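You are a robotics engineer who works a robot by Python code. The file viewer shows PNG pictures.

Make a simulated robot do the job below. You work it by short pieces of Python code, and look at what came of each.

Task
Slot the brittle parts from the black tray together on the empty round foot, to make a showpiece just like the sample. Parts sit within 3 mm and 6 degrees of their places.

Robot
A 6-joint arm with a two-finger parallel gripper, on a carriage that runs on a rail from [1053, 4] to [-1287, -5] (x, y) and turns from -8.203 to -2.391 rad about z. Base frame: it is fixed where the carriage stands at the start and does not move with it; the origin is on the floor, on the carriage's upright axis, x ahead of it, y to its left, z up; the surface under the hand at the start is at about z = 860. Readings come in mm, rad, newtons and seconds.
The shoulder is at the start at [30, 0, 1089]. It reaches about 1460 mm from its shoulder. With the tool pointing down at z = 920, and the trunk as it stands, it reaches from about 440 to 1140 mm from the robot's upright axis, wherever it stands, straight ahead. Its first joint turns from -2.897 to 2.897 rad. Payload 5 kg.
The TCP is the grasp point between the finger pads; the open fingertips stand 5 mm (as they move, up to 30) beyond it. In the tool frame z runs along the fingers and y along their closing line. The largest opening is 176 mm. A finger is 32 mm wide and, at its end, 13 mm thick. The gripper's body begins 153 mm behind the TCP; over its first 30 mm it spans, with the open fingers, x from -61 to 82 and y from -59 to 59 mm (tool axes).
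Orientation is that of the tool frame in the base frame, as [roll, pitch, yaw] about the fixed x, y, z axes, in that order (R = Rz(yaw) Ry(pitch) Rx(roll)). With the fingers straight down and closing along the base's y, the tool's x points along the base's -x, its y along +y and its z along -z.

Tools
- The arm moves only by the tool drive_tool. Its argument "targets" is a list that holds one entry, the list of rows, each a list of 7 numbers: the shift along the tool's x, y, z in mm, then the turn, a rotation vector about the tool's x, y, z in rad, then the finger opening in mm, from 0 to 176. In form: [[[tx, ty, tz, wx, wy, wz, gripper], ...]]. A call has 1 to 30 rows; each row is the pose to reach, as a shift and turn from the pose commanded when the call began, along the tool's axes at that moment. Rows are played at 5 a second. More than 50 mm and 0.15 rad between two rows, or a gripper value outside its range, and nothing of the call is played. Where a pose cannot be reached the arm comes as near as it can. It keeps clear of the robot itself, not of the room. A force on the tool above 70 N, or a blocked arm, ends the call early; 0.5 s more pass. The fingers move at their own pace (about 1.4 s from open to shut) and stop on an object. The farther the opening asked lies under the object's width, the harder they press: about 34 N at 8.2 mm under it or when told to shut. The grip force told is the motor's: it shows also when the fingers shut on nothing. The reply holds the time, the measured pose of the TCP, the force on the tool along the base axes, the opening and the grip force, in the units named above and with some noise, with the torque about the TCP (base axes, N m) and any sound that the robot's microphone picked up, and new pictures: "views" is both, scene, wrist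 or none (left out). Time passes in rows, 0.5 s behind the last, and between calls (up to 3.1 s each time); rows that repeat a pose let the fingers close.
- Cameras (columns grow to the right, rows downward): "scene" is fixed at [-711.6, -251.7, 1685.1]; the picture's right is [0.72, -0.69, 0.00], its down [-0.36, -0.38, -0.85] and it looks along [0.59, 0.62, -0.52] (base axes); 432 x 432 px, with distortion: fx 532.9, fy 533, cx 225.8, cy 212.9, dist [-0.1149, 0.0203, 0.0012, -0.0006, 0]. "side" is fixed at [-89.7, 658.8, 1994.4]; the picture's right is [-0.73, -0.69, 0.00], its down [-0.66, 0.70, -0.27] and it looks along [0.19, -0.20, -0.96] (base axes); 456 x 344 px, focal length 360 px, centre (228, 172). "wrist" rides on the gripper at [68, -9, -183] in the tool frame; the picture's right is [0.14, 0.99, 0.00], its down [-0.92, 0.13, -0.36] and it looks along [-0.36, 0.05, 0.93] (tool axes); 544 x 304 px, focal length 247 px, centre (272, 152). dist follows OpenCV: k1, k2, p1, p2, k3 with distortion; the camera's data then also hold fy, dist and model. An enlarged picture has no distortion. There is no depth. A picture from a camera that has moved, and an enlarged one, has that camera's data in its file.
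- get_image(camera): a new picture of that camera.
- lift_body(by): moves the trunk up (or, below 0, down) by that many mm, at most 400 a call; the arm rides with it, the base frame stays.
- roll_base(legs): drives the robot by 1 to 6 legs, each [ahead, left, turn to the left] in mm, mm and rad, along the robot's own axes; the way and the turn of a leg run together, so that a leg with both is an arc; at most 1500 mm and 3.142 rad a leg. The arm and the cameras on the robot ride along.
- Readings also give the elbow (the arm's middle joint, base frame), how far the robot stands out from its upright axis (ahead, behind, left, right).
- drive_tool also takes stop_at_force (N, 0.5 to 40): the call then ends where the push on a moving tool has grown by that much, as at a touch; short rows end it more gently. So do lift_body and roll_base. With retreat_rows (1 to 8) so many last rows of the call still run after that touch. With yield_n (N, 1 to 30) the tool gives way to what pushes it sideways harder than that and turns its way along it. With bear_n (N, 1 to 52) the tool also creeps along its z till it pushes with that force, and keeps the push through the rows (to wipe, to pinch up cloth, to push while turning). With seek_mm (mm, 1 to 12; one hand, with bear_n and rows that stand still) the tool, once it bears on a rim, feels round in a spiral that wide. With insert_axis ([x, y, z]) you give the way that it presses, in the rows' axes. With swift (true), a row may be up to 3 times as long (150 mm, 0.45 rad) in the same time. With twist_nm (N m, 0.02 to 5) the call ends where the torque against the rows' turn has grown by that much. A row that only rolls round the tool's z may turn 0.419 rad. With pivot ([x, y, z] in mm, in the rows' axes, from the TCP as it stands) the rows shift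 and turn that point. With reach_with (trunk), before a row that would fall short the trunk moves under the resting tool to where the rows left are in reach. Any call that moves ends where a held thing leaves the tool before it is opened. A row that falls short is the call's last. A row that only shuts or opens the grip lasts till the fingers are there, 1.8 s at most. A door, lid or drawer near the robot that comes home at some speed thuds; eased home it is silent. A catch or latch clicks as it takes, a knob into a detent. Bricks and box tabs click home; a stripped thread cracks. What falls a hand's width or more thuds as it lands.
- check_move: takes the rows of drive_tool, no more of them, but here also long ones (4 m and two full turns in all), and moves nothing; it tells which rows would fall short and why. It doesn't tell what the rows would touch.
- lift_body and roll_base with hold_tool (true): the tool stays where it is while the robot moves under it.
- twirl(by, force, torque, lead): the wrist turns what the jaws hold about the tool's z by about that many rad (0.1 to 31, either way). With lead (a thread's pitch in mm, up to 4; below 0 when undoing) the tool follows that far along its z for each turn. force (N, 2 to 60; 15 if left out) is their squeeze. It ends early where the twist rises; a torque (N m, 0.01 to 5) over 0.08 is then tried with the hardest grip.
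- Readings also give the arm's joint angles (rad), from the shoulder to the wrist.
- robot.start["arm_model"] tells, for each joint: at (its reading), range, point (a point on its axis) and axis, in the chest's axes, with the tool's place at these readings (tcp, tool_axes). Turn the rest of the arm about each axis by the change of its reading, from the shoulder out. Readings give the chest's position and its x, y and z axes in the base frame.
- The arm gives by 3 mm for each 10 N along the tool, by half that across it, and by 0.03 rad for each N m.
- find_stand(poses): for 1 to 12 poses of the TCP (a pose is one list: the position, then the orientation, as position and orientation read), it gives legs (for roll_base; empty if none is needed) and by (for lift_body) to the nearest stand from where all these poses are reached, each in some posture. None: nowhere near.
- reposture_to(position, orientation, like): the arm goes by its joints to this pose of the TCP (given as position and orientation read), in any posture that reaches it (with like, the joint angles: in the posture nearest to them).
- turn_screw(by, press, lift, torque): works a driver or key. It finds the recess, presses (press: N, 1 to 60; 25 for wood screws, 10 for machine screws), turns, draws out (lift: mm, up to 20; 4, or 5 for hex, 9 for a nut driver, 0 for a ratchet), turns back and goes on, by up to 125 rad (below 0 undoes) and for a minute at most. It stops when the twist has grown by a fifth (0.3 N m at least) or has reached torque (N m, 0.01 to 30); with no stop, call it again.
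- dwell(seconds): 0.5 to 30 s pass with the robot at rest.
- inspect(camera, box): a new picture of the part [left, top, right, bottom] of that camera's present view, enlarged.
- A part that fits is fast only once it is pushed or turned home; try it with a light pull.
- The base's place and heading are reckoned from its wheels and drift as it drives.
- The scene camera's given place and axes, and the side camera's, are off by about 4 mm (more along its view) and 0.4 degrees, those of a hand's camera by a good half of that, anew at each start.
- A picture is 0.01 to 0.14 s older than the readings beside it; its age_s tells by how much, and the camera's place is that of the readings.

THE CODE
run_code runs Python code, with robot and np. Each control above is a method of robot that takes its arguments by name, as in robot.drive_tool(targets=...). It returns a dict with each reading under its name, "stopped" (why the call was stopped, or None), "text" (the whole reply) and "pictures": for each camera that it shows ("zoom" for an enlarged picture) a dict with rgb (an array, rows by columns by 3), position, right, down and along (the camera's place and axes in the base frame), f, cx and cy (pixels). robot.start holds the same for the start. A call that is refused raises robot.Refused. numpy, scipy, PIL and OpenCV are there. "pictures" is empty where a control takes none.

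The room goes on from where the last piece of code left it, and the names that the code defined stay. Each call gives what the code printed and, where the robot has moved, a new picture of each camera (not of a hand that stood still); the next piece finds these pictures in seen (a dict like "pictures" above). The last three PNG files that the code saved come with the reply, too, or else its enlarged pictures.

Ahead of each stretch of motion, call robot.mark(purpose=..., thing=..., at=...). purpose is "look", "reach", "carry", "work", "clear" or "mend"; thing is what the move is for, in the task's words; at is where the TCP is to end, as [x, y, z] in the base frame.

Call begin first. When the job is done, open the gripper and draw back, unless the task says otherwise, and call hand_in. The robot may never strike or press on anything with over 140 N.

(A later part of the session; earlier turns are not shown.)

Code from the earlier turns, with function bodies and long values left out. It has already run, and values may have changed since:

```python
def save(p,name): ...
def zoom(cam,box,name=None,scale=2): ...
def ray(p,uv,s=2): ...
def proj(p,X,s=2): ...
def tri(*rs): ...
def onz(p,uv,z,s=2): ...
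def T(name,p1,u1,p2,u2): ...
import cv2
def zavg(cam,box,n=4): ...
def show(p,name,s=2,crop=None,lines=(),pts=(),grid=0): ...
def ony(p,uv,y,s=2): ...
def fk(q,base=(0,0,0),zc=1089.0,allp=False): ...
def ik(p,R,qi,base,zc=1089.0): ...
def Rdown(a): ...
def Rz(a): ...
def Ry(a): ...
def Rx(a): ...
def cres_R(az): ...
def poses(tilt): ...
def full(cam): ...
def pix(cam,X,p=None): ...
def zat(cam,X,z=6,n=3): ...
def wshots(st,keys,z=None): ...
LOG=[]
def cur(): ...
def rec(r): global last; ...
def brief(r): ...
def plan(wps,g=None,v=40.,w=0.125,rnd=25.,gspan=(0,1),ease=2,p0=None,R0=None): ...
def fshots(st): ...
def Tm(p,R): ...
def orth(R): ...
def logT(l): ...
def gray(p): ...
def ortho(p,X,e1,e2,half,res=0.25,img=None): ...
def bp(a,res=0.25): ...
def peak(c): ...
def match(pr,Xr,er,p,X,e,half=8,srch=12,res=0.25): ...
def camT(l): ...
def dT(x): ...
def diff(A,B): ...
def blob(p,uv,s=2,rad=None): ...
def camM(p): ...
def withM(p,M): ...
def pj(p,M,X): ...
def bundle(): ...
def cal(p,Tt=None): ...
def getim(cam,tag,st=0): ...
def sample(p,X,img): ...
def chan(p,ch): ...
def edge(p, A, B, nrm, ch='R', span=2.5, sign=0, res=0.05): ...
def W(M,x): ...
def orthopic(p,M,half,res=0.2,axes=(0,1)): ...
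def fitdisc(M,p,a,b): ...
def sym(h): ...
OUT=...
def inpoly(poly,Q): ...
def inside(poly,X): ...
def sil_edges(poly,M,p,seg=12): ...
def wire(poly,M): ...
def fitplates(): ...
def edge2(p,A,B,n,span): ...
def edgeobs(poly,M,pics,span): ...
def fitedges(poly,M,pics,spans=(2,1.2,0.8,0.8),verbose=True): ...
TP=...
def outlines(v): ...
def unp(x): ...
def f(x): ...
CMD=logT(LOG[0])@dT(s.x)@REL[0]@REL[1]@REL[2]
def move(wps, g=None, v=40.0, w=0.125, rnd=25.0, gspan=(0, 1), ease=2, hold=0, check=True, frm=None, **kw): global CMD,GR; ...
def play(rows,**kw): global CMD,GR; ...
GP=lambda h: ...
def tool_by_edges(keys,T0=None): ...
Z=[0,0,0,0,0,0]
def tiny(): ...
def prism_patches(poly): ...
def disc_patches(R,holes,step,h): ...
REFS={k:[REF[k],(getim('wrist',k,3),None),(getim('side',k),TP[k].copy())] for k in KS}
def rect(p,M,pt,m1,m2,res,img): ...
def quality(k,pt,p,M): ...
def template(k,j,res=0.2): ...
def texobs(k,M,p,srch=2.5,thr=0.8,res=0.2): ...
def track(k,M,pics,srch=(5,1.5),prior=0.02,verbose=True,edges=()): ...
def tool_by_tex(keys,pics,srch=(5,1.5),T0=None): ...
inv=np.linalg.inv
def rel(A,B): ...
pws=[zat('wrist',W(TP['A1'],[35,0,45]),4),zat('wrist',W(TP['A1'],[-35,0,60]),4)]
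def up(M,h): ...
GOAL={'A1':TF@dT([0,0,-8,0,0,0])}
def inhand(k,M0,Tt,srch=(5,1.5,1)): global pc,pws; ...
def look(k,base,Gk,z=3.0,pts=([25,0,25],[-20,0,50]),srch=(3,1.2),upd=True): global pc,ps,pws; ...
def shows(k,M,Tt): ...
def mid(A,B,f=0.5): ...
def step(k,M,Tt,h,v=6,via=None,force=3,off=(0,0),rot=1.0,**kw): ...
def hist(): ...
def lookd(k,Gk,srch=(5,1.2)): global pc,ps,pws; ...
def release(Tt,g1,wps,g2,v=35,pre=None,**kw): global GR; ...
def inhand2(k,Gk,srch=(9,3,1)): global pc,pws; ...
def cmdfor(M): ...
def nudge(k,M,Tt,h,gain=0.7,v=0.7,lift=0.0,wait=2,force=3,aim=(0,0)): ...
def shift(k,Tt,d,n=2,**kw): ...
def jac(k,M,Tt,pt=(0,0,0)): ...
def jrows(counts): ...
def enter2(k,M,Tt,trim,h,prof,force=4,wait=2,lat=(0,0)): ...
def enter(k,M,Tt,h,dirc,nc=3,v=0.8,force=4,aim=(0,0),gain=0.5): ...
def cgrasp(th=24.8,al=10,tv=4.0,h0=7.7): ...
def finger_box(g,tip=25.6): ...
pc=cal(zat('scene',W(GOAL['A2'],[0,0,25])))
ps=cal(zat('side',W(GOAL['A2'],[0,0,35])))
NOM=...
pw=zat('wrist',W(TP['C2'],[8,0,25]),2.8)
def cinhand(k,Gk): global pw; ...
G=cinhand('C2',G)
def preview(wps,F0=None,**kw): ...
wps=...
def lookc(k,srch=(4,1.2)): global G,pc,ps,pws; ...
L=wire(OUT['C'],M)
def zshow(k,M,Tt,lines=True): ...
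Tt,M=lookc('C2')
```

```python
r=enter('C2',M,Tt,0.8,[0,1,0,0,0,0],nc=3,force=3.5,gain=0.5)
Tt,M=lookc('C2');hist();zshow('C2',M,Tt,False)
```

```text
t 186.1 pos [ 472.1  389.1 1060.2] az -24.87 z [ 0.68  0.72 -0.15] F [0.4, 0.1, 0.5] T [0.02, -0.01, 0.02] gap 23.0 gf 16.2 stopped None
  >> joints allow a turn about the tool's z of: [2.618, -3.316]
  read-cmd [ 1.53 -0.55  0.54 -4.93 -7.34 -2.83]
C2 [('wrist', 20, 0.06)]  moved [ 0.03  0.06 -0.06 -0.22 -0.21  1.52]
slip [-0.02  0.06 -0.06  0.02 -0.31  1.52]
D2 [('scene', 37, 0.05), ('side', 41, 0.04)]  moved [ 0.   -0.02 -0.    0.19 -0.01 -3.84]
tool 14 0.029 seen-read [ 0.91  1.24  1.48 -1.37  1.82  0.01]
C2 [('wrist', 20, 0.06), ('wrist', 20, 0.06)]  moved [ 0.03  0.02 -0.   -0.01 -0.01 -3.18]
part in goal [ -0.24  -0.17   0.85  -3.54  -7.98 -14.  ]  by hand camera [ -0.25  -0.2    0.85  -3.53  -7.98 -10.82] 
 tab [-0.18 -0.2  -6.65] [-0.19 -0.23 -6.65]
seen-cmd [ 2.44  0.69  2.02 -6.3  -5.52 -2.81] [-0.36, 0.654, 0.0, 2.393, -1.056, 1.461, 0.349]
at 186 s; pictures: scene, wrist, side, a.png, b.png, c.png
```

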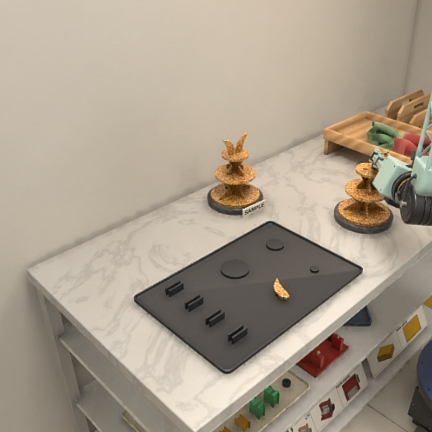

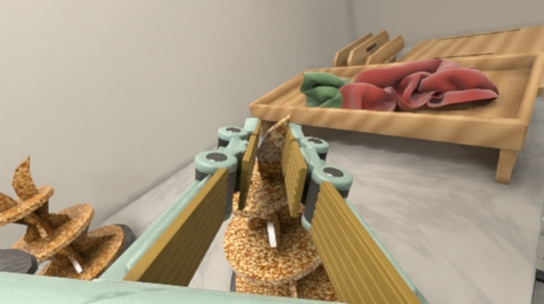

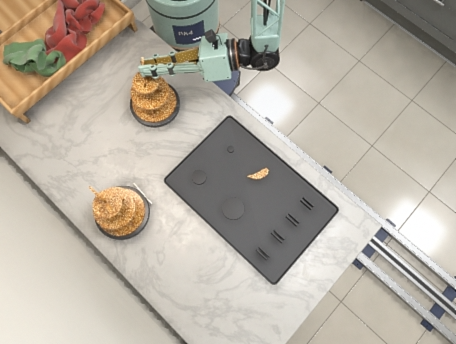

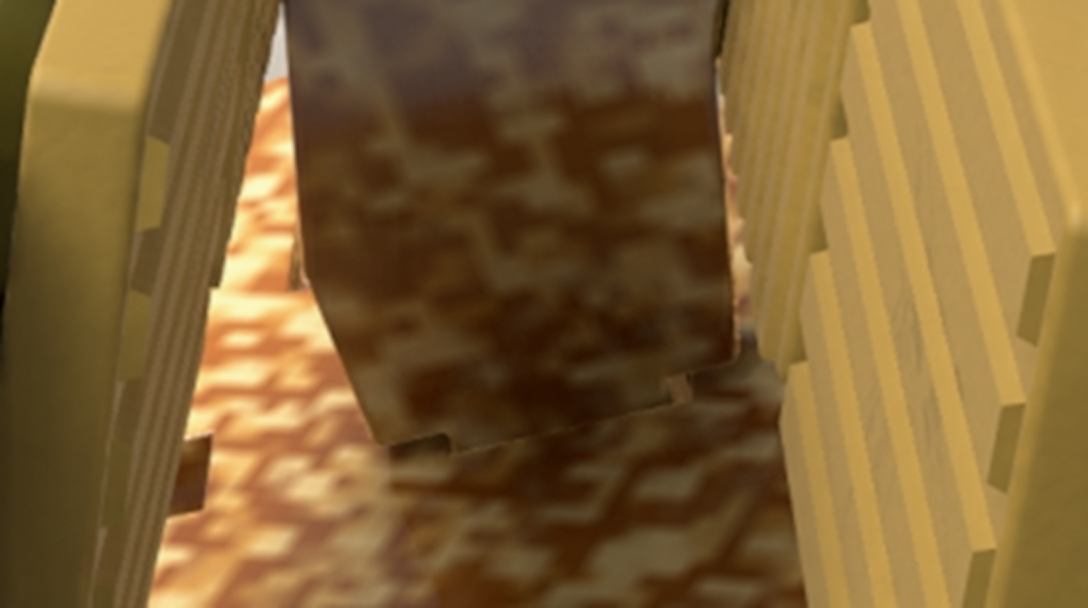

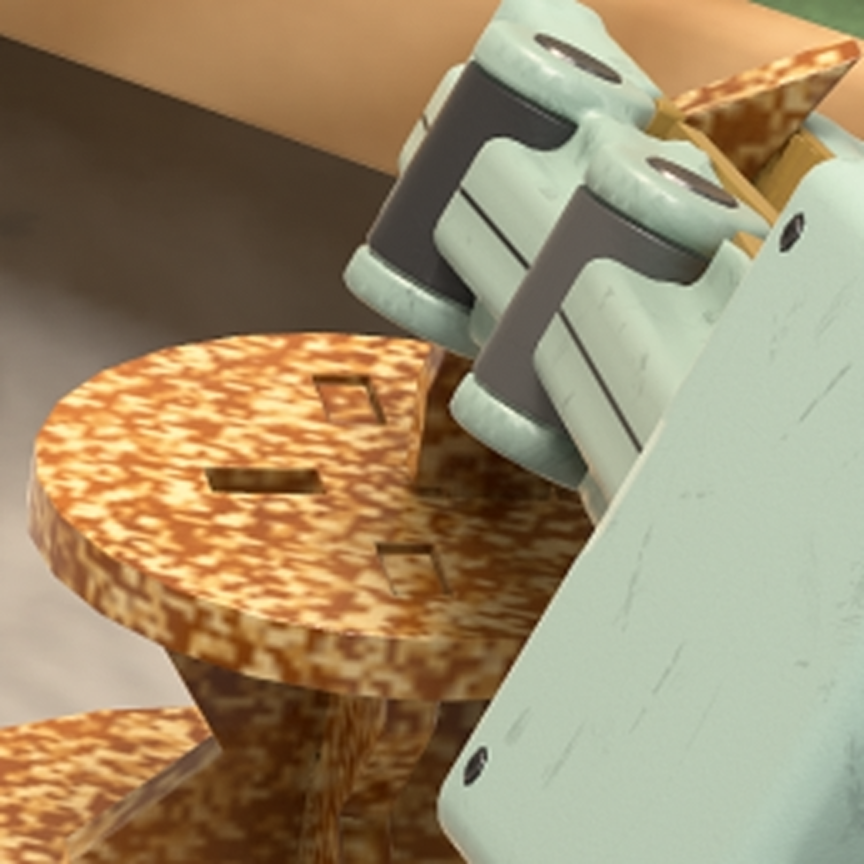

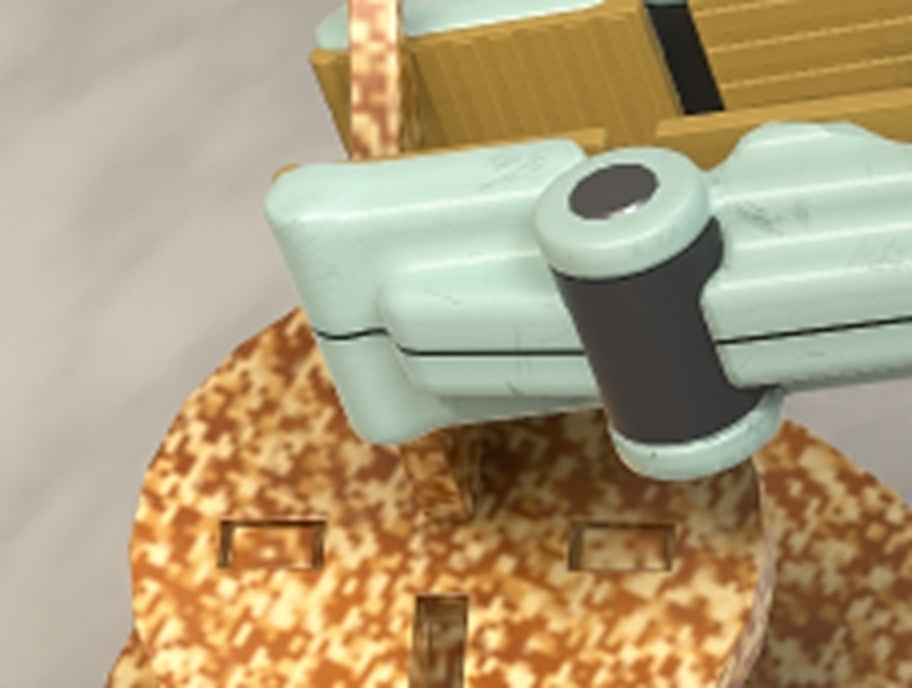

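```python
TP['C2']=M.copy();Tb=Tt@dT([0,0,-45,0,0,0])
robot.mark(purpose='clear',thing='first brittle crescent',at=list(Tb[:3,3]))
r=release(Tt,31,[Tb],31,pre=[0,0,-0.5],v=14)
pc=cal(zat('scene',W(GOAL['C2'],[0,0,0])));ps=cal(zat('side',W(GOAL['C2'],[0,0,10])));pws=[zat('wrist',W(GOAL['C2'],[0,0,15]),2.5)]
TP['D2']=track('D2',TP['D2'],[pc,ps],srch=(2,1),prior=0.1);Tt=tool_by_tex(['D2','D1'],pws,srch=(6,2,1))
TP['C2']=track('C2',TP['C2'],[pc,ps,cal(pws[0],Tt)],srch=(4,1.2),prior=0.02);print(rel(TP['C2'],NOM['C2']),rel(TP['D2'],NOM['D2']))
show(pws[0],'a.png');show(ps,'b.png',lines=wire(OUT['C'],TP['C2']))
```

```text
t 188.4 pos [ 442.1  356.7 1068.1] az -24.58 z [ 0.68  0.72 -0.16] F [-0.5, 0.7, -0.1] T [0.0, 0.0, -0.03] gap 30.6 gf 0.0 stopped None
  >> joints allow a turn about the tool's z of: [2.618, -3.316]
  read-cmd [ 1.95 -0.54  1.4  -6.53 -6.61 -1.41]
D2 [('scene', 39, 0.04), ('side', 58, 0.03)]  moved [-0.02 -0.   -0.    0.21  0.23  0.35]
tool 24 0.013 seen-read [0.38 1.19 0.74 2.06 0.99 2.55]
C2 [('scene', 1, 0.22), ('side', 6, 0.1), ('wrist', 25, 0.04)]  moved [ 0.23 -0.1  -1.07 14.28  6.26  9.95]
[-0.15  0.15 -0.09  1.45  6.81 -3.64] [ 0.24  0.06  0.03 -0.34 -0.38 -3.09]
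at 188 s; pictures: scene, wrist, side, a.png, b.png
```

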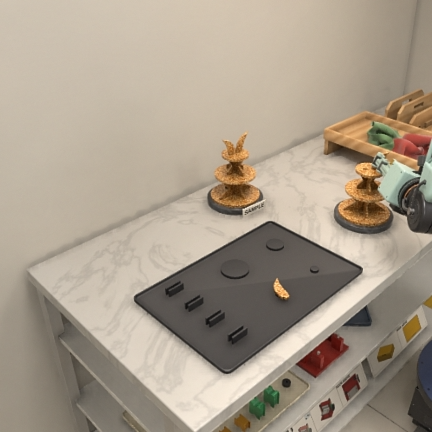

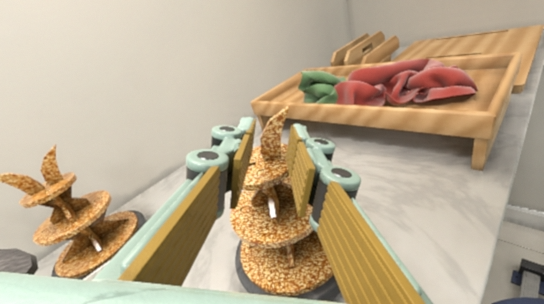

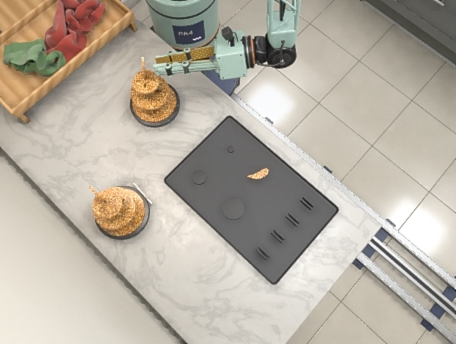

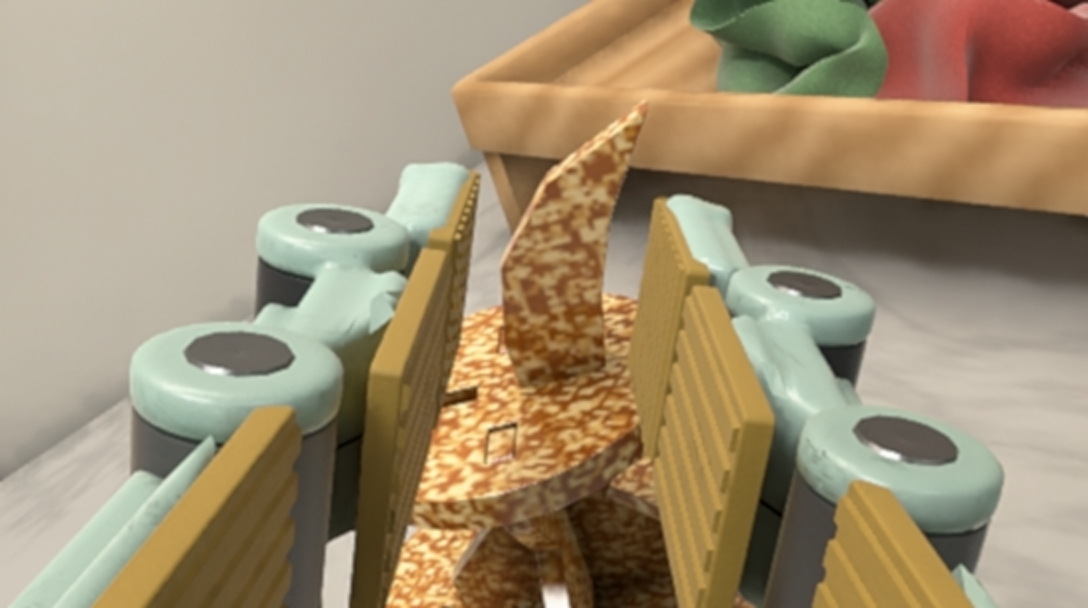

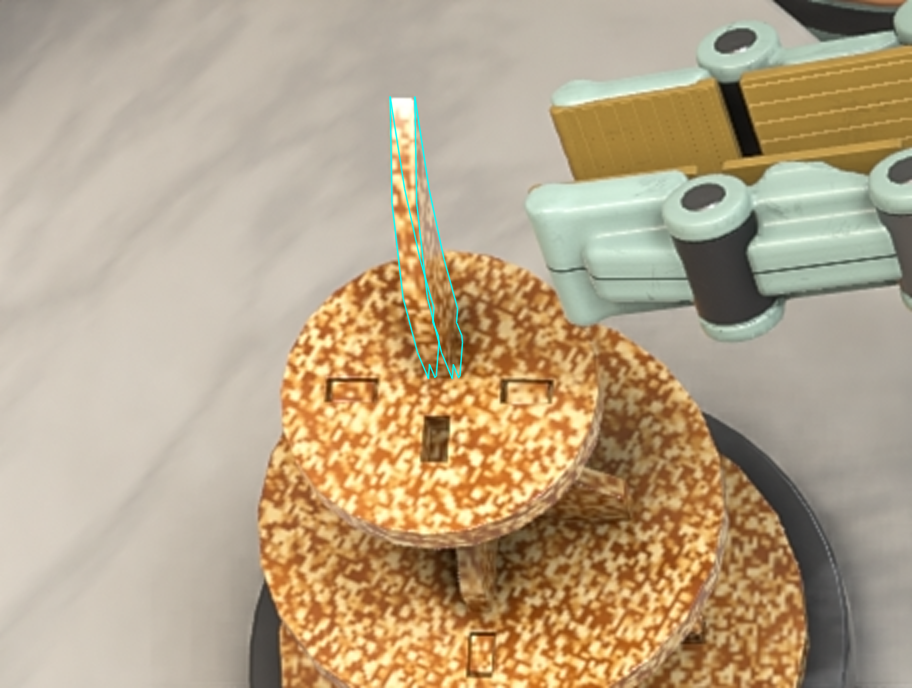

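```python
def clearance(Ttool,g,Mo=None):
    Mo=TP['C2'] if Mo is None else Mo
    pts=np.array([[x,-(g/2+y),z] for x in np.linspace(-16,16,17) for y in np.linspace(0,13.5,6) for z in np.linspace(12,26,8)])
    Q=W(inv(Mo)@Ttool,pts);Q=Q[np.abs(Q[:,1])<4]
    return min(-cv2.pointPolygonTest(OUT['C'].astype(np.float32),(float(q[0]),float(q[2])),True) for q in Q)
GOAL['C1']=TP['D2']@dT([0,13.5,0,0,0,np.pi/2]);G_C2=G.copy()
for g in (23,27,29,31): print(g,clearance(GOAL['C1']@inv(G),g),clearance(GOAL['C1']@cgrasp(25.2,10,3.3),g))
CG1=cgrasp(25.0,10,3.7,7.8);Tg=TP['C1']@CG1
wps=[Tm([385,325,1078],mid(CMD,Tg,0.1)[:3,:3]),Tm(W(Tg,[0,0,-85])+[25,-8,0],mid(CMD,Tg,0.95)[:3,:3]),Tg@dT([0,0,-22,0,0,0])]
preview(wps,v=36,w=0.125,rnd=40,ease=3)
```

```text
23 3.285249528207059 3.4261304274605964
27 2.534639012842963 2.684752852603009
29 2.159369974734011 2.3140659472008434
31 1.7841016382579247 1.9433764581391841
[ 433.  353. 1068.] wrist [ 210.  112. 1127.] elbow [ 332.   91. 1583.] [-0.44  0.64  2.33 -0.98  1.49  0.29] 0.23 0.0
[ 418.  344. 1071.] wrist [ 201.  102. 1143.] elbow [ 343.   81. 1593.] [-0.46  0.62  2.31 -0.96  1.47  0.24] 0.25 0.0
[ 396.  333. 1074.] wrist [ 187.   91. 1167.] elbow [ 358.   69. 1607.] [-0.49  0.58  2.28 -0.94  1.45  0.17] 0.28 0.0
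[ 369.  329. 1072.] wrist [ 175.   88. 1196.] elbow [ 378.   64. 1622.] [-0.49  0.54  2.25 -0.93  1.39  0.07] 0.32 0.0
[ 344.  333. 1065.] wrist [ 166.   99. 1221.] elbow [ 395.   67. 1633.] [-0.48  0.51  2.21 -0.92  1.31 -0.03] 0.35 0.0
[ 318.  338. 1056.] wrist [ 159.  114. 1244.] elbow [ 411.   74. 1642.] [-0.45  0.49  2.18 -0.91  1.23 -0.14] 0.38 0.0
[ 293.  343. 1048.] wrist [ 153.  133. 1265.] elbow [ 424.   81. 1649.] [-0.42  0.47  2.15 -0.88  1.14 -0.25] 0.42 0.0
[ 268.  348. 1040.] wrist [ 148.  156. 1284.] elbow [ 434.   91. 1654.] [-0.39  0.45  2.11 -0.83  1.06 -0.37] 0.45 0.0
[ 243.  353. 1032.] wrist [ 142.  182. 1299.] elbow [ 441.  102. 1656.] [-0.35  0.44  2.08 -0.77  0.97 -0.5 ] 0.49 0.0
[ 218.  358. 1024.] wrist [ 137.  211. 1312.] elbow [ 445.  115. 1656.] [-0.31  0.44  2.04 -0.68  0.9  -0.66] 0.53 0.0
[ 192.  363. 1016.] wrist [ 131.  244. 1320.] elbow [ 446.  130. 1654.] [-0.26  0.45  2.   -0.57  0.83 -0.83] 0.57 0.0
[ 167.  369. 1008.] wrist [ 125.  279. 1325.] elbow [ 443.  147. 1649.] [-0.22  0.47  1.95 -0.44  0.79 -1.02] 0.61 0.0
[142. 374. 999.] wrist [ 117.  315. 1326.] elbow [ 437.  166. 1641.] [-0.18  0.49  1.9  -0.28  0.76 -1.22] 0.66 0.0
[117. 379. 991.] wrist [ 109.  353. 1323.] elbow [ 428.  187. 1630.] [-0.13  0.52  1.85 -0.11  0.76 -1.43] 0.72 0.0
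[ 92. 383. 982.] wrist [ 100.  392. 1315.] elbow [ 416.  211. 1615.] [-0.09  0.56  1.79  0.05  0.78 -1.63] 0.77 0.0
[ 72. 385. 963.] wrist [  89.  419. 1293.] elbow [ 400.  231. 1596.] [-0.07  0.61  1.75  0.16  0.79 -1.77] 0.82 0.0
[ 60. 385. 940.] wrist [  81.  428. 1270.] elbow [ 385.  242. 1580.] [-0.06  0.65  1.74  0.2   0.78 -1.82] 0.83 0.0
[ 52. 385. 925.] wrist [  76.  434. 1253.] elbow [ 375.  250. 1569.] [-0.06  0.67  1.73  0.23  0.78 -1.85] 0.84 0.0
[ 49. 384. 917.] wrist [  73.  437. 1245.] elbow [ 370.  253. 1563.] [-0.06  0.69  1.72  0.25  0.77 -1.87] 0.85 0.0
at 188 s; pictures: none, as the robot has not moved
```

```python
robot.mark(purpose='reach',thing='second brittle crescent',at=list(Tg[:3,3]))
wps[-1][:3,3]-=[1.2,-1.0,-0.8]
r=move(wps,v=36,rnd=40,ease=3,hold=1)
pc=cal(zat('scene',W(GOAL['C2'],[0,0,-5])));ps=cal(zat('side',W(GOAL['C2'],[0,0,10])))
for k in ('D2','C2'): TP[k]=track(k,TP[k],[pc,ps],srch=(2,1),prior=0.1);print(rel(TP[k],NOM[k]))
pw=zat('wrist',W(TP['C1'],[8,0,25]),2.8);Tt=tool_by_tex(['C1'],[pw]);print(rel(Tg,Tt));hist();show(pc,'a.png')
```

```text
t 192.8 pos [ 51.3 383.8 916.4] az 65.03 z [-0.07 -0.16 -0.98] F [0.3, 0.7, -1.0] T [-0.02, 0.03, 0.02] gap 30.6 gf 0.0 stopped None
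  >> joints allow a turn about the tool's z of: [4.887, -1.047]
  read-cmd [ 3.83 -1.56 -1.25 -5.81 -6.63  2.28]
D2 [('scene', 48, 0.03), ('side', 58, 0.03)]  moved [ 0.02 -0.01 -0.03  0.14  0.11 -0.09]
[ 0.25  0.03 -0.   -0.16 -0.39 -3.18]
C2 [('scene', 25, 0.02), ('side', 5, 0.1)]  moved [-0.   -0.08  0.02 -1.65 -0.28  0.41]
[-0.09  0.09 -0.07  0.53  5.41 -3.23]
tool 24 0.01 seen-read [-0.86 -0.63 -0.52  0.22 -0.08 -0.04]
[ 0.2  -2.29 20.97  8.7   2.23  0.74]
seen-cmd [ 2.97 -2.19 -1.77 -5.59 -6.7   2.24] [-0.061, 0.686, 0.0, 1.717, 0.248, 0.784, -1.868]
at 193 s; pictures: scene, wrist, side, a.png
```

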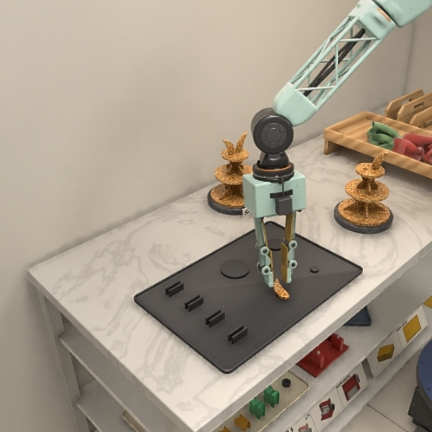

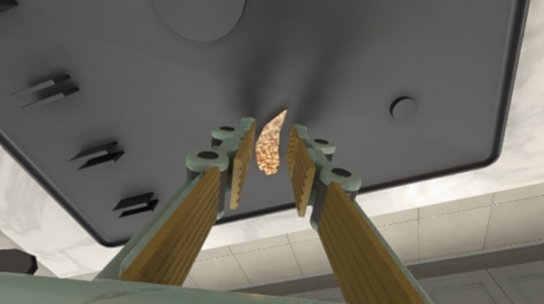

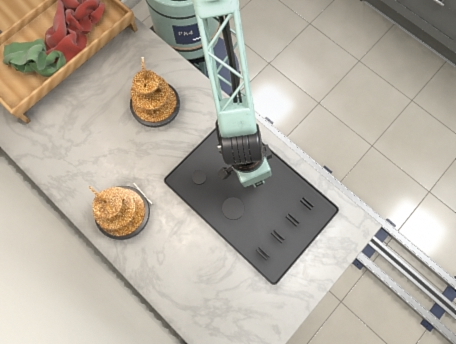

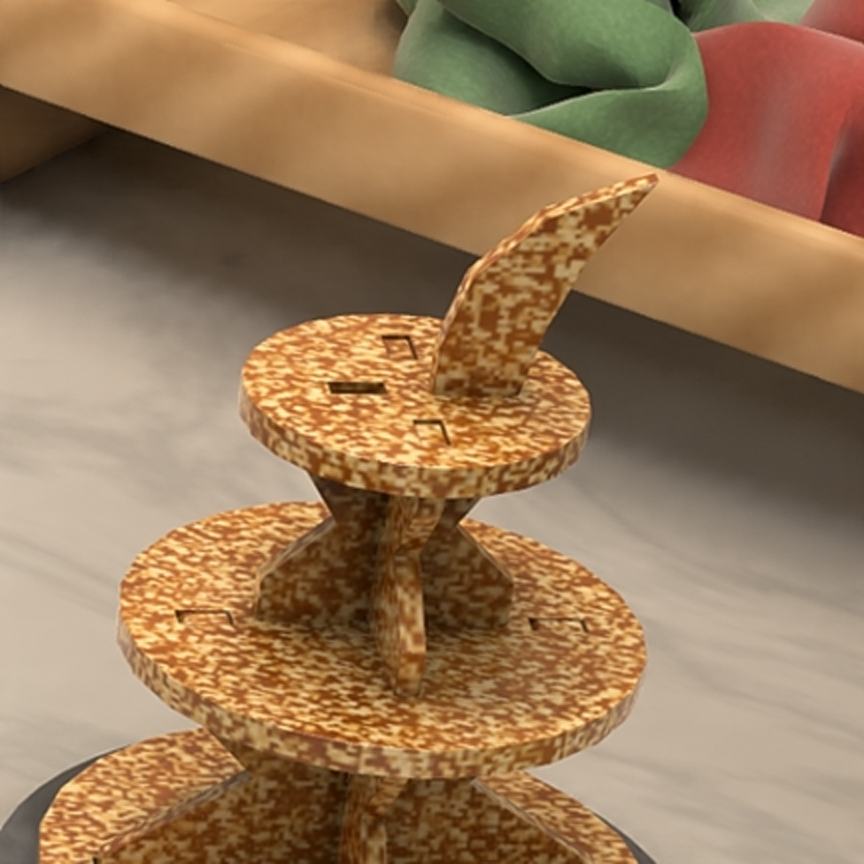

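```python
REFS['C1'].append((cal(pw,Tt),TP['C1'].copy()))
Tg2=Tg@dT([0,0.2,-0.3,-0.003,0,0])
r=move([Tg2@dT([0,0,-15,0,0,0]),Tg2],v=4,ease=1,rnd=2,frm=Tt,stop_at_force=4,hold=1)
pw=zat('wrist',W(TP['C1'],[8,0,25]),2.8);Tt=tool_by_tex(['C1'],[pw]);e=rel(Tg,Tt);print(e);hist()
show(cal(zat('scene',W(Tt,[0,0,20]),10)),'a.png');show(cal(pw,Tt),'b.png')
```

```text
t 194.6 pos [ 46.7 380.6 895. ] az 64.97 z [-0.07 -0.16 -0.98] F [0.4, -0.3, -0.4] T [-0.04, -0.01, 0.02] gap 30.6 gf 0.1 stopped None
  >> joints allow a turn about the tool's z of: [4.887, -1.047]
  read-cmd [ 2.55 -2.56 -2.25 -5.85 -6.14  1.94]
tool 25 0.014 seen-read [-1.23 -0.42  0.19  0.51 -0.19  0.78]
[ 1.3   1.13 -0.22  2.64 -0.08  0.56]
seen-cmd [ 1.33 -2.99 -2.06 -5.33 -6.33  2.73] [-0.068, 0.709, 0.0, 1.728, 0.257, 0.742, -1.873]
at 195 s; pictures: scene, wrist, side, a.png, b.png
```

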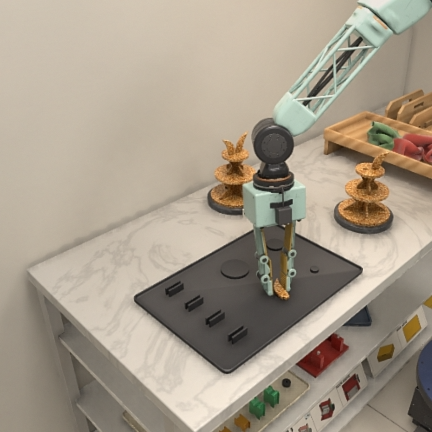

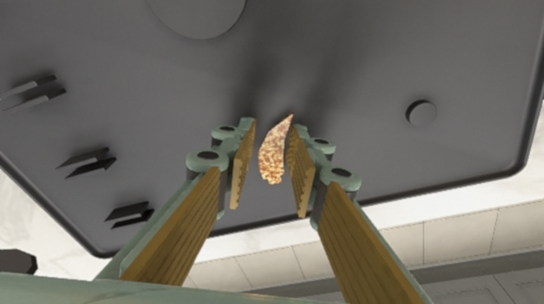

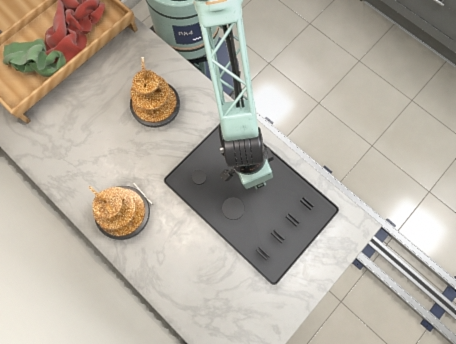

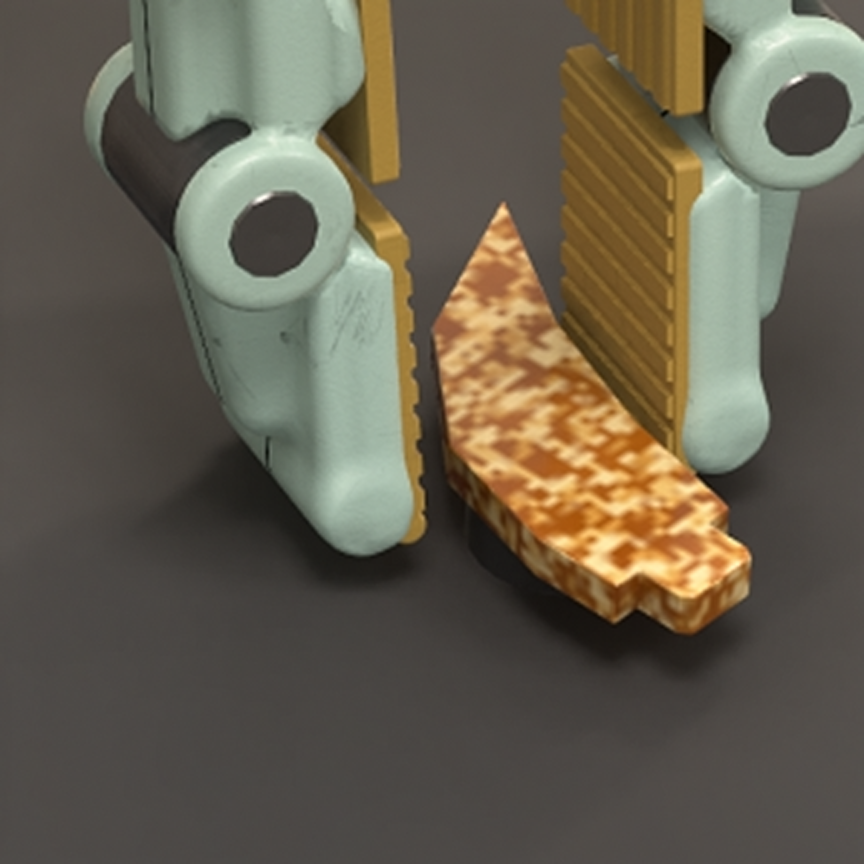

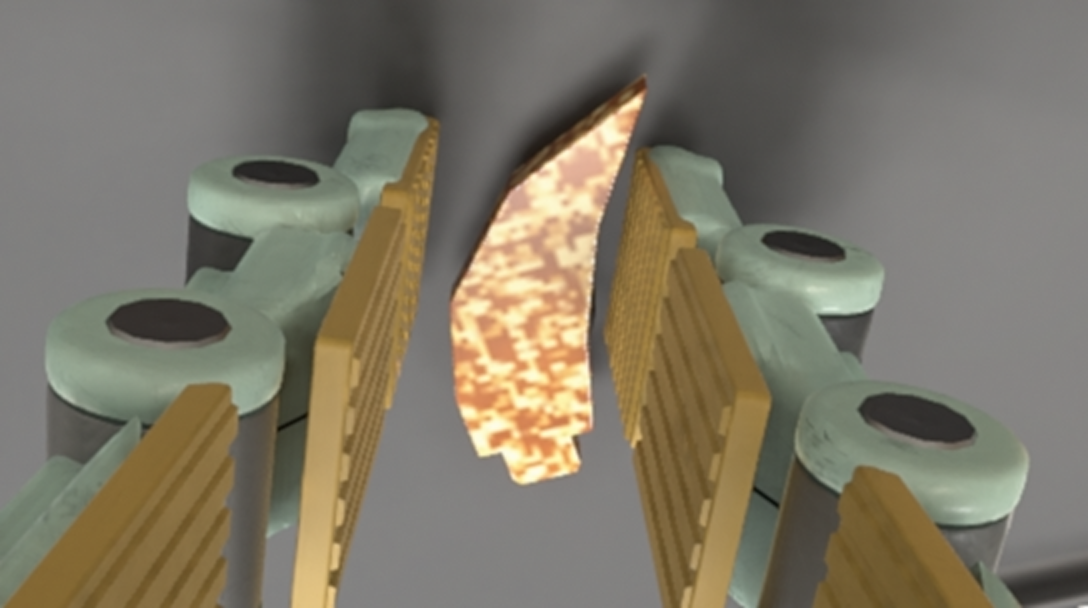

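```python
dl=[1.2,1.4,-0.2,0,0,0]
r=play([dl+[27],dl+[27]])
pw=zat('wrist',W(TP['C1'],[8,0,25]),2.8);Tt=tool_by_tex(['C1'],[pw]);e=rel(Tg,Tt);print(e)
if abs(e[0])<0.8 and -1.5<e[1]<0.5 and abs(e[2])<1.2:
    r=play([Z+[18],Z+[18]]);G=cinhand('C1',inv(CG1))
show(cal(zat('scene',W(Tt,[0,0,20]),10)),'a.png');show(pw,'b.png')
```

```text
t 195.0 pos [ 47.4 381.1 896.4] az 64.97 z [-0.07 -0.16 -0.98] F [0.4, 0.0, -0.1] T [-0.03, 0.01, 0.02] gap 26.8 gf 0.1 stopped None
  >> joints allow a turn about the tool's z of: [4.887, -1.047]
  read-cmd [ 1.47 -2.57 -0.84 -6.75 -5.72  1.95]
tool 25 0.013 seen-read [-0.4   0.69 -1.03  0.28 -0.48  1.26]
[-0.74  0.43  0.33  3.08  1.01  0.96]
t 195.8 pos [ 48.  380.7 898.3] az 65.03 z [-0.07 -0.16 -0.98] F [2.5, -1.6, 1.2] T [-0.05, -0.06, 0.06] gap 22.4 gf 14.0 stopped None
  >> mean force: [1.59, -0.66, 1.37]
  >> joints allow a turn about the tool's z of: [4.887, -1.047]
  read-cmd [ 2.07 -2.97  1.06 -7.58 -7.5   3.3 ]
C1 [('wrist', 25, 0.03)]  moved [-0.32 -0.46 -0.12  3.76  9.36 -2.3 ]
slip [-0.32  0.12 -0.46  3.76  2.28  9.36]
at 196 s; pictures: scene, wrist, side, a.png, b.png
```

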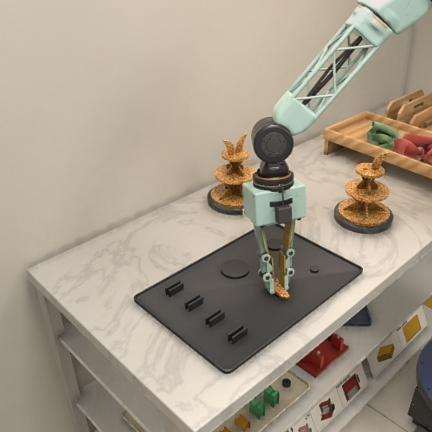

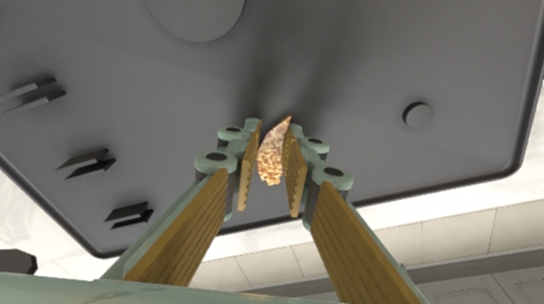

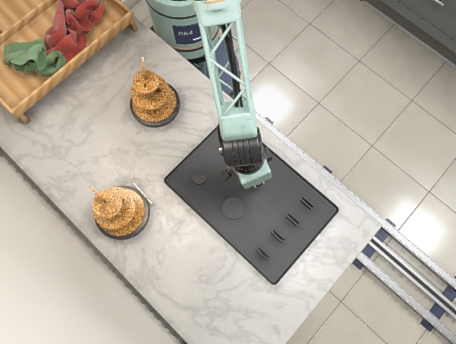

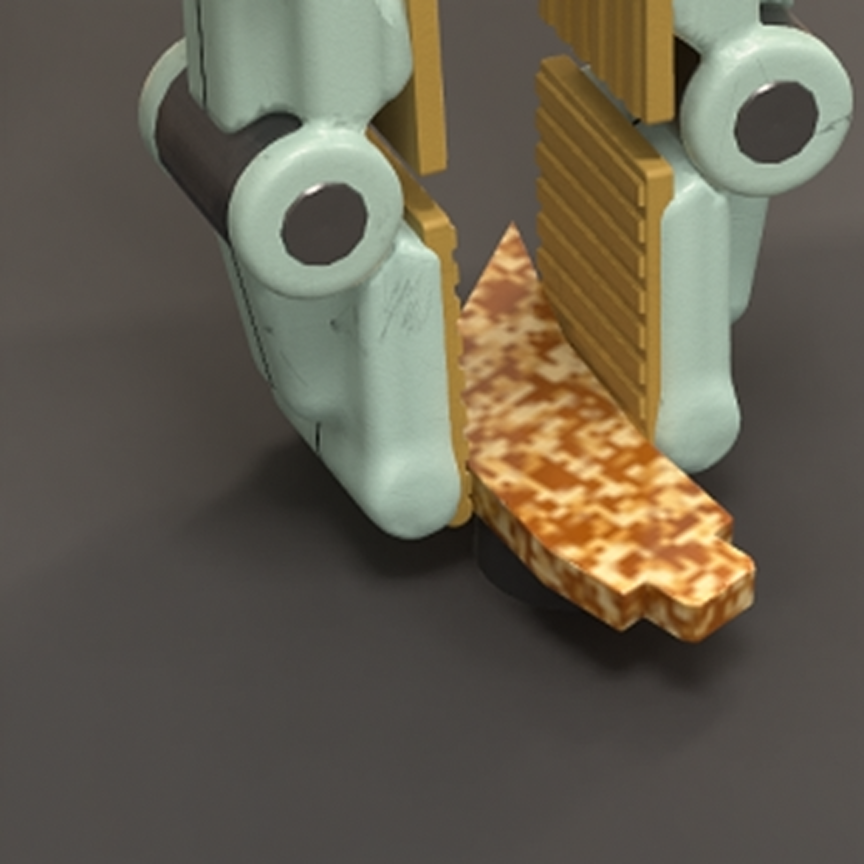

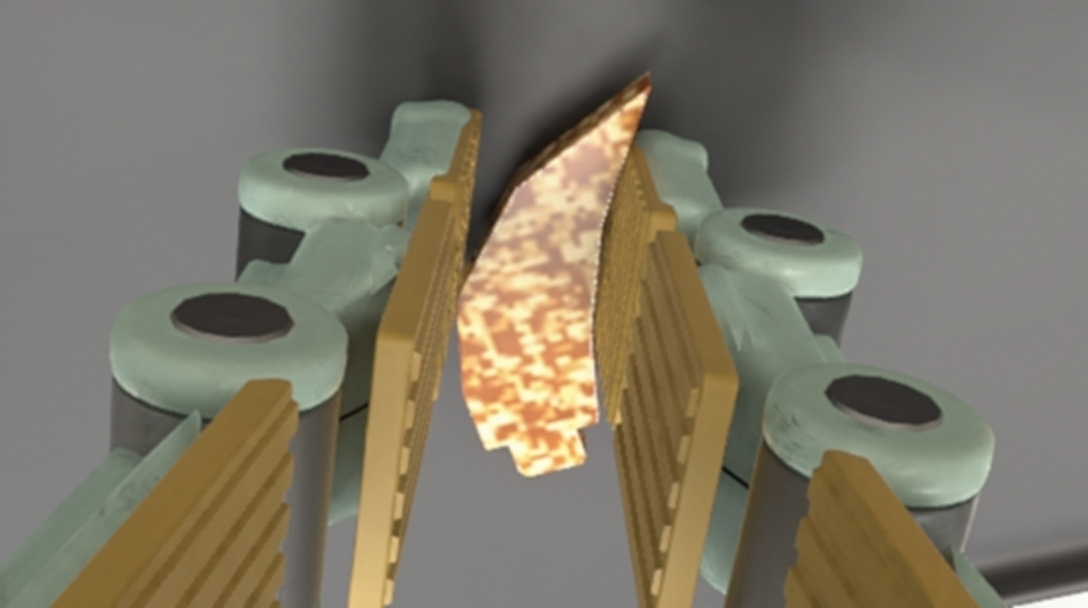

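```python
GOAL['C1']=TP['D2']@dT([0,13.5,0,0,0,np.pi/2]);Tgoal=GOAL['C1']@inv(G)
robot.mark(purpose='carry',thing='second brittle crescent, upright into the small disc',at=list(Tgoal[:3,3]))
r=move([up(CMD,14)],v=3,ease=2,stop_at_force=8)
G=cinhand('C1',G);Tgoal=GOAL['C1']@inv(G);print([clearance(Tgoal,g) for g in (22.4,27,29)])
CMD[:3,3]+=[1.0,-1.5,-1.5]
wps=[Tm([80,392,990],mid(CMD,Tgoal,0.05)[:3,:3]),Tm([410,480,1145],mid(CMD,Tgoal,0.8)[:3,:3]),up(Tgoal,62),up(Tgoal,24)]
preview(wps,v=32,w=0.125,rnd=35,ease=4);c=move(wps,v=32,rnd=35,ease=4,hold=1,check='only');show(pw,'b.png')
```

```text
t 197.5 pos [ 48.1 382.3 912. ] az 64.97 z [-0.07 -0.16 -0.98] F [0.0, 0.3, 0.5] T [-0.04, 0.0, 0.01] gap 22.4 gf 13.3 stopped None
  >> joints allow a turn about the tool's z of: [4.887, -1.047]
  read-cmd [ 2.17 -1.37  0.76 -6.75 -5.72  1.95]
C1 [('wrist', 25, 0.03)]  moved [ 0.04 -0.02  0.05 -4.83 -9.6   0.55]
slip [ 0.04 -0.05 -0.02 -4.82 -0.53 -9.61]
[3.5747099068581027, 2.700547781664973, 2.323533072889569]
[ 49. 383. 915.] wrist [  77.  433. 1244.] elbow [ 372.  252. 1565.] [-0.06  0.68  1.73  0.25  0.75 -1.88] 0.83 0.0
[ 54. 384. 927.] wrist [  85.  433. 1255.] elbow [ 381.  249. 1574.] [-0.06  0.66  1.75  0.26  0.75 -1.9 ] 0.82 0.0
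[ 61. 386. 944.] wrist [  97.  433. 1272.] elbow [ 395.  244. 1586.] [-0.05  0.63  1.76  0.26  0.75 -1.93] 0.8 0.0
[ 71. 389. 967.] wrist [ 114.  433. 1294.] elbow [ 414.  238. 1602.] [-0.04  0.59  1.78  0.27  0.75 -1.98] 0.78 0.0
[ 86. 393. 989.] wrist [ 140.  434. 1315.] elbow [ 439.  231. 1621.] [-0.02  0.55  1.82  0.29  0.73 -2.06] 0.74 0.0
[ 105.  399. 1002.] wrist [ 184.  433. 1324.] elbow [ 468.  225. 1639.] [ 0.02  0.5   1.9   0.38  0.65 -2.26] 0.67 0.0
[ 126.  404. 1012.] wrist [ 228.  434. 1327.] elbow [ 496.  221. 1653.] [ 0.06  0.45  1.98  0.5   0.58 -2.5 ] 0.5 0.0
[ 147.  410. 1021.] wrist [ 272.  438. 1329.] elbow [ 522.  219. 1665.] [ 0.11  0.42  2.04  0.66  0.54 -2.79] 0.22 0.0
[ 168.  415. 1031.] wrist [ 316.  444. 1328.] elbow [ 546.  219. 1674.] [ 0.16  0.38  2.1   0.83  0.53 -3.1 ] -0.09 0.0
[ 189.  421. 1041.] wrist [ 358.  452. 1326.] elbow [ 568.  221. 1681.] [ 0.22  0.36  2.15  1.    0.55 -3.4 ] -0.4 0.0
[ 210.  427. 1051.] wrist [ 399.  462. 1322.] elbow [ 587.  225. 1685.] [ 0.29  0.35  2.2   1.14  0.6  -3.68] -0.68 0.0
[ 231.  432. 1061.] wrist [ 439.  475. 1317.] elbow [ 605.  232. 1687.] [ 0.36  0.34  2.23  1.22  0.68 -3.92] -0.91 0.0
[ 252.  438. 1071.] wrist [ 476.  489. 1311.] elbow [ 620.  242. 1687.] [ 0.43  0.34  2.25  1.27  0.76 -4.11] -1.11 0.0
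[ 272.  443. 1080.] wrist [ 511.  506. 1304.] elbow [ 634.  255. 1685.] [ 0.5   0.35  2.26  1.28  0.86 -4.28] -1.28 0.0
[ 293.  449. 1090.] wrist [ 544.  524. 1296.] elbow [ 648.  270. 1681.] [ 0.57  0.36  2.26  1.27  0.96 -4.43] -1.43 0.0
[ 314.  454. 1100.] wrist [ 575.  543. 1288.] elbow [ 660.  288. 1676.] [ 0.64  0.38  2.25  1.24  1.06 -4.56] -1.55 0.0
[ 335.  460. 1110.] wrist [ 602.  564. 1279.] elbow [ 672.  306. 1669.] [ 0.69  0.4   2.23  1.2   1.16 -4.67] -1.67 0.0
[ 356.  466. 1120.] wrist [ 627.  586. 1271.] elbow [ 684.  325. 1660.] [ 0.74  0.43  2.2   1.16  1.26 -4.78] -1.77 0.0
[ 377.  471. 1130.] wrist [ 649.  609. 1263.] elbow [ 694.  343. 1651.] [ 0.79  0.46  2.17  1.11  1.35 -4.88] -1.87 0.0
[ 398.  476. 1139.] wrist [ 668.  632. 1255.] elbow [ 704.  362. 1641.] [ 0.82  0.49  2.13  1.06  1.44 -4.97] -1.97 0.0
[ 415.  476. 1142.] wrist [ 681.  651. 1242.] elbow [ 710.  381. 1629.] [ 0.85  0.52  2.1   1.02  1.52 -5.07] -2.07 0.0
[ 429.  471. 1137.] wrist [ 687.  663. 1223.] elbow [ 713.  401. 1615.] [ 0.86  0.56  2.08  0.97  1.58 -5.19] -2.19 0.0
[ 443.  464. 1132.] wrist [ 691.  675. 1204.] elbow [ 714.  420. 1601.] [ 0.87  0.6   2.07  0.93  1.64 -5.31] -2.3 0.0
[ 456.  458. 1126.] wrist [ 691.  686. 1187.] elbow [ 713.  437. 1587.] [ 0.87  0.63  2.05  0.88  1.69 -5.42] -2.42 0.0
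[ 464.  454. 1117.] wrist [ 688.  696. 1169.] elbow [ 710.  453. 1573.] [ 0.87  0.66  2.03  0.84  1.72 -5.51] -2.51 0.0
[ 467.  453. 1103.] wrist [ 690.  695. 1155.] elbow [ 711.  462. 1565.] [ 0.87  0.68  2.04  0.83  1.7  -5.53] -2.53 0.0
[ 467.  453. 1091.] wrist [ 691.  695. 1143.] elbow [ 710.  469. 1558.] [ 0.87  0.7   2.04  0.83  1.69 -5.55] -2.54 0.0
[ 467.  453. 1085.] wrist [ 691.  694. 1137.] elbow [ 710.  473. 1554.] [ 0.87  0.71  2.04  0.83  1.68 -5.55] -2.55 0.0
check: 29 would fall short: row 10, 11, 12, 13, 14, 15, 16, 17, 18, 19, 20, 21, 22, 23, 24, 25, 26, 27, 28, 29 (row 10: joint 6 at its end (1 is at the shoulder); short by 25.0 mm and 0.14 rad; another posture of the arm reaches the last pose; with reach_with the robot looks for a place from which the rows are in reach)
at 198 s; pictures: scene, wrist, side, b.png
```

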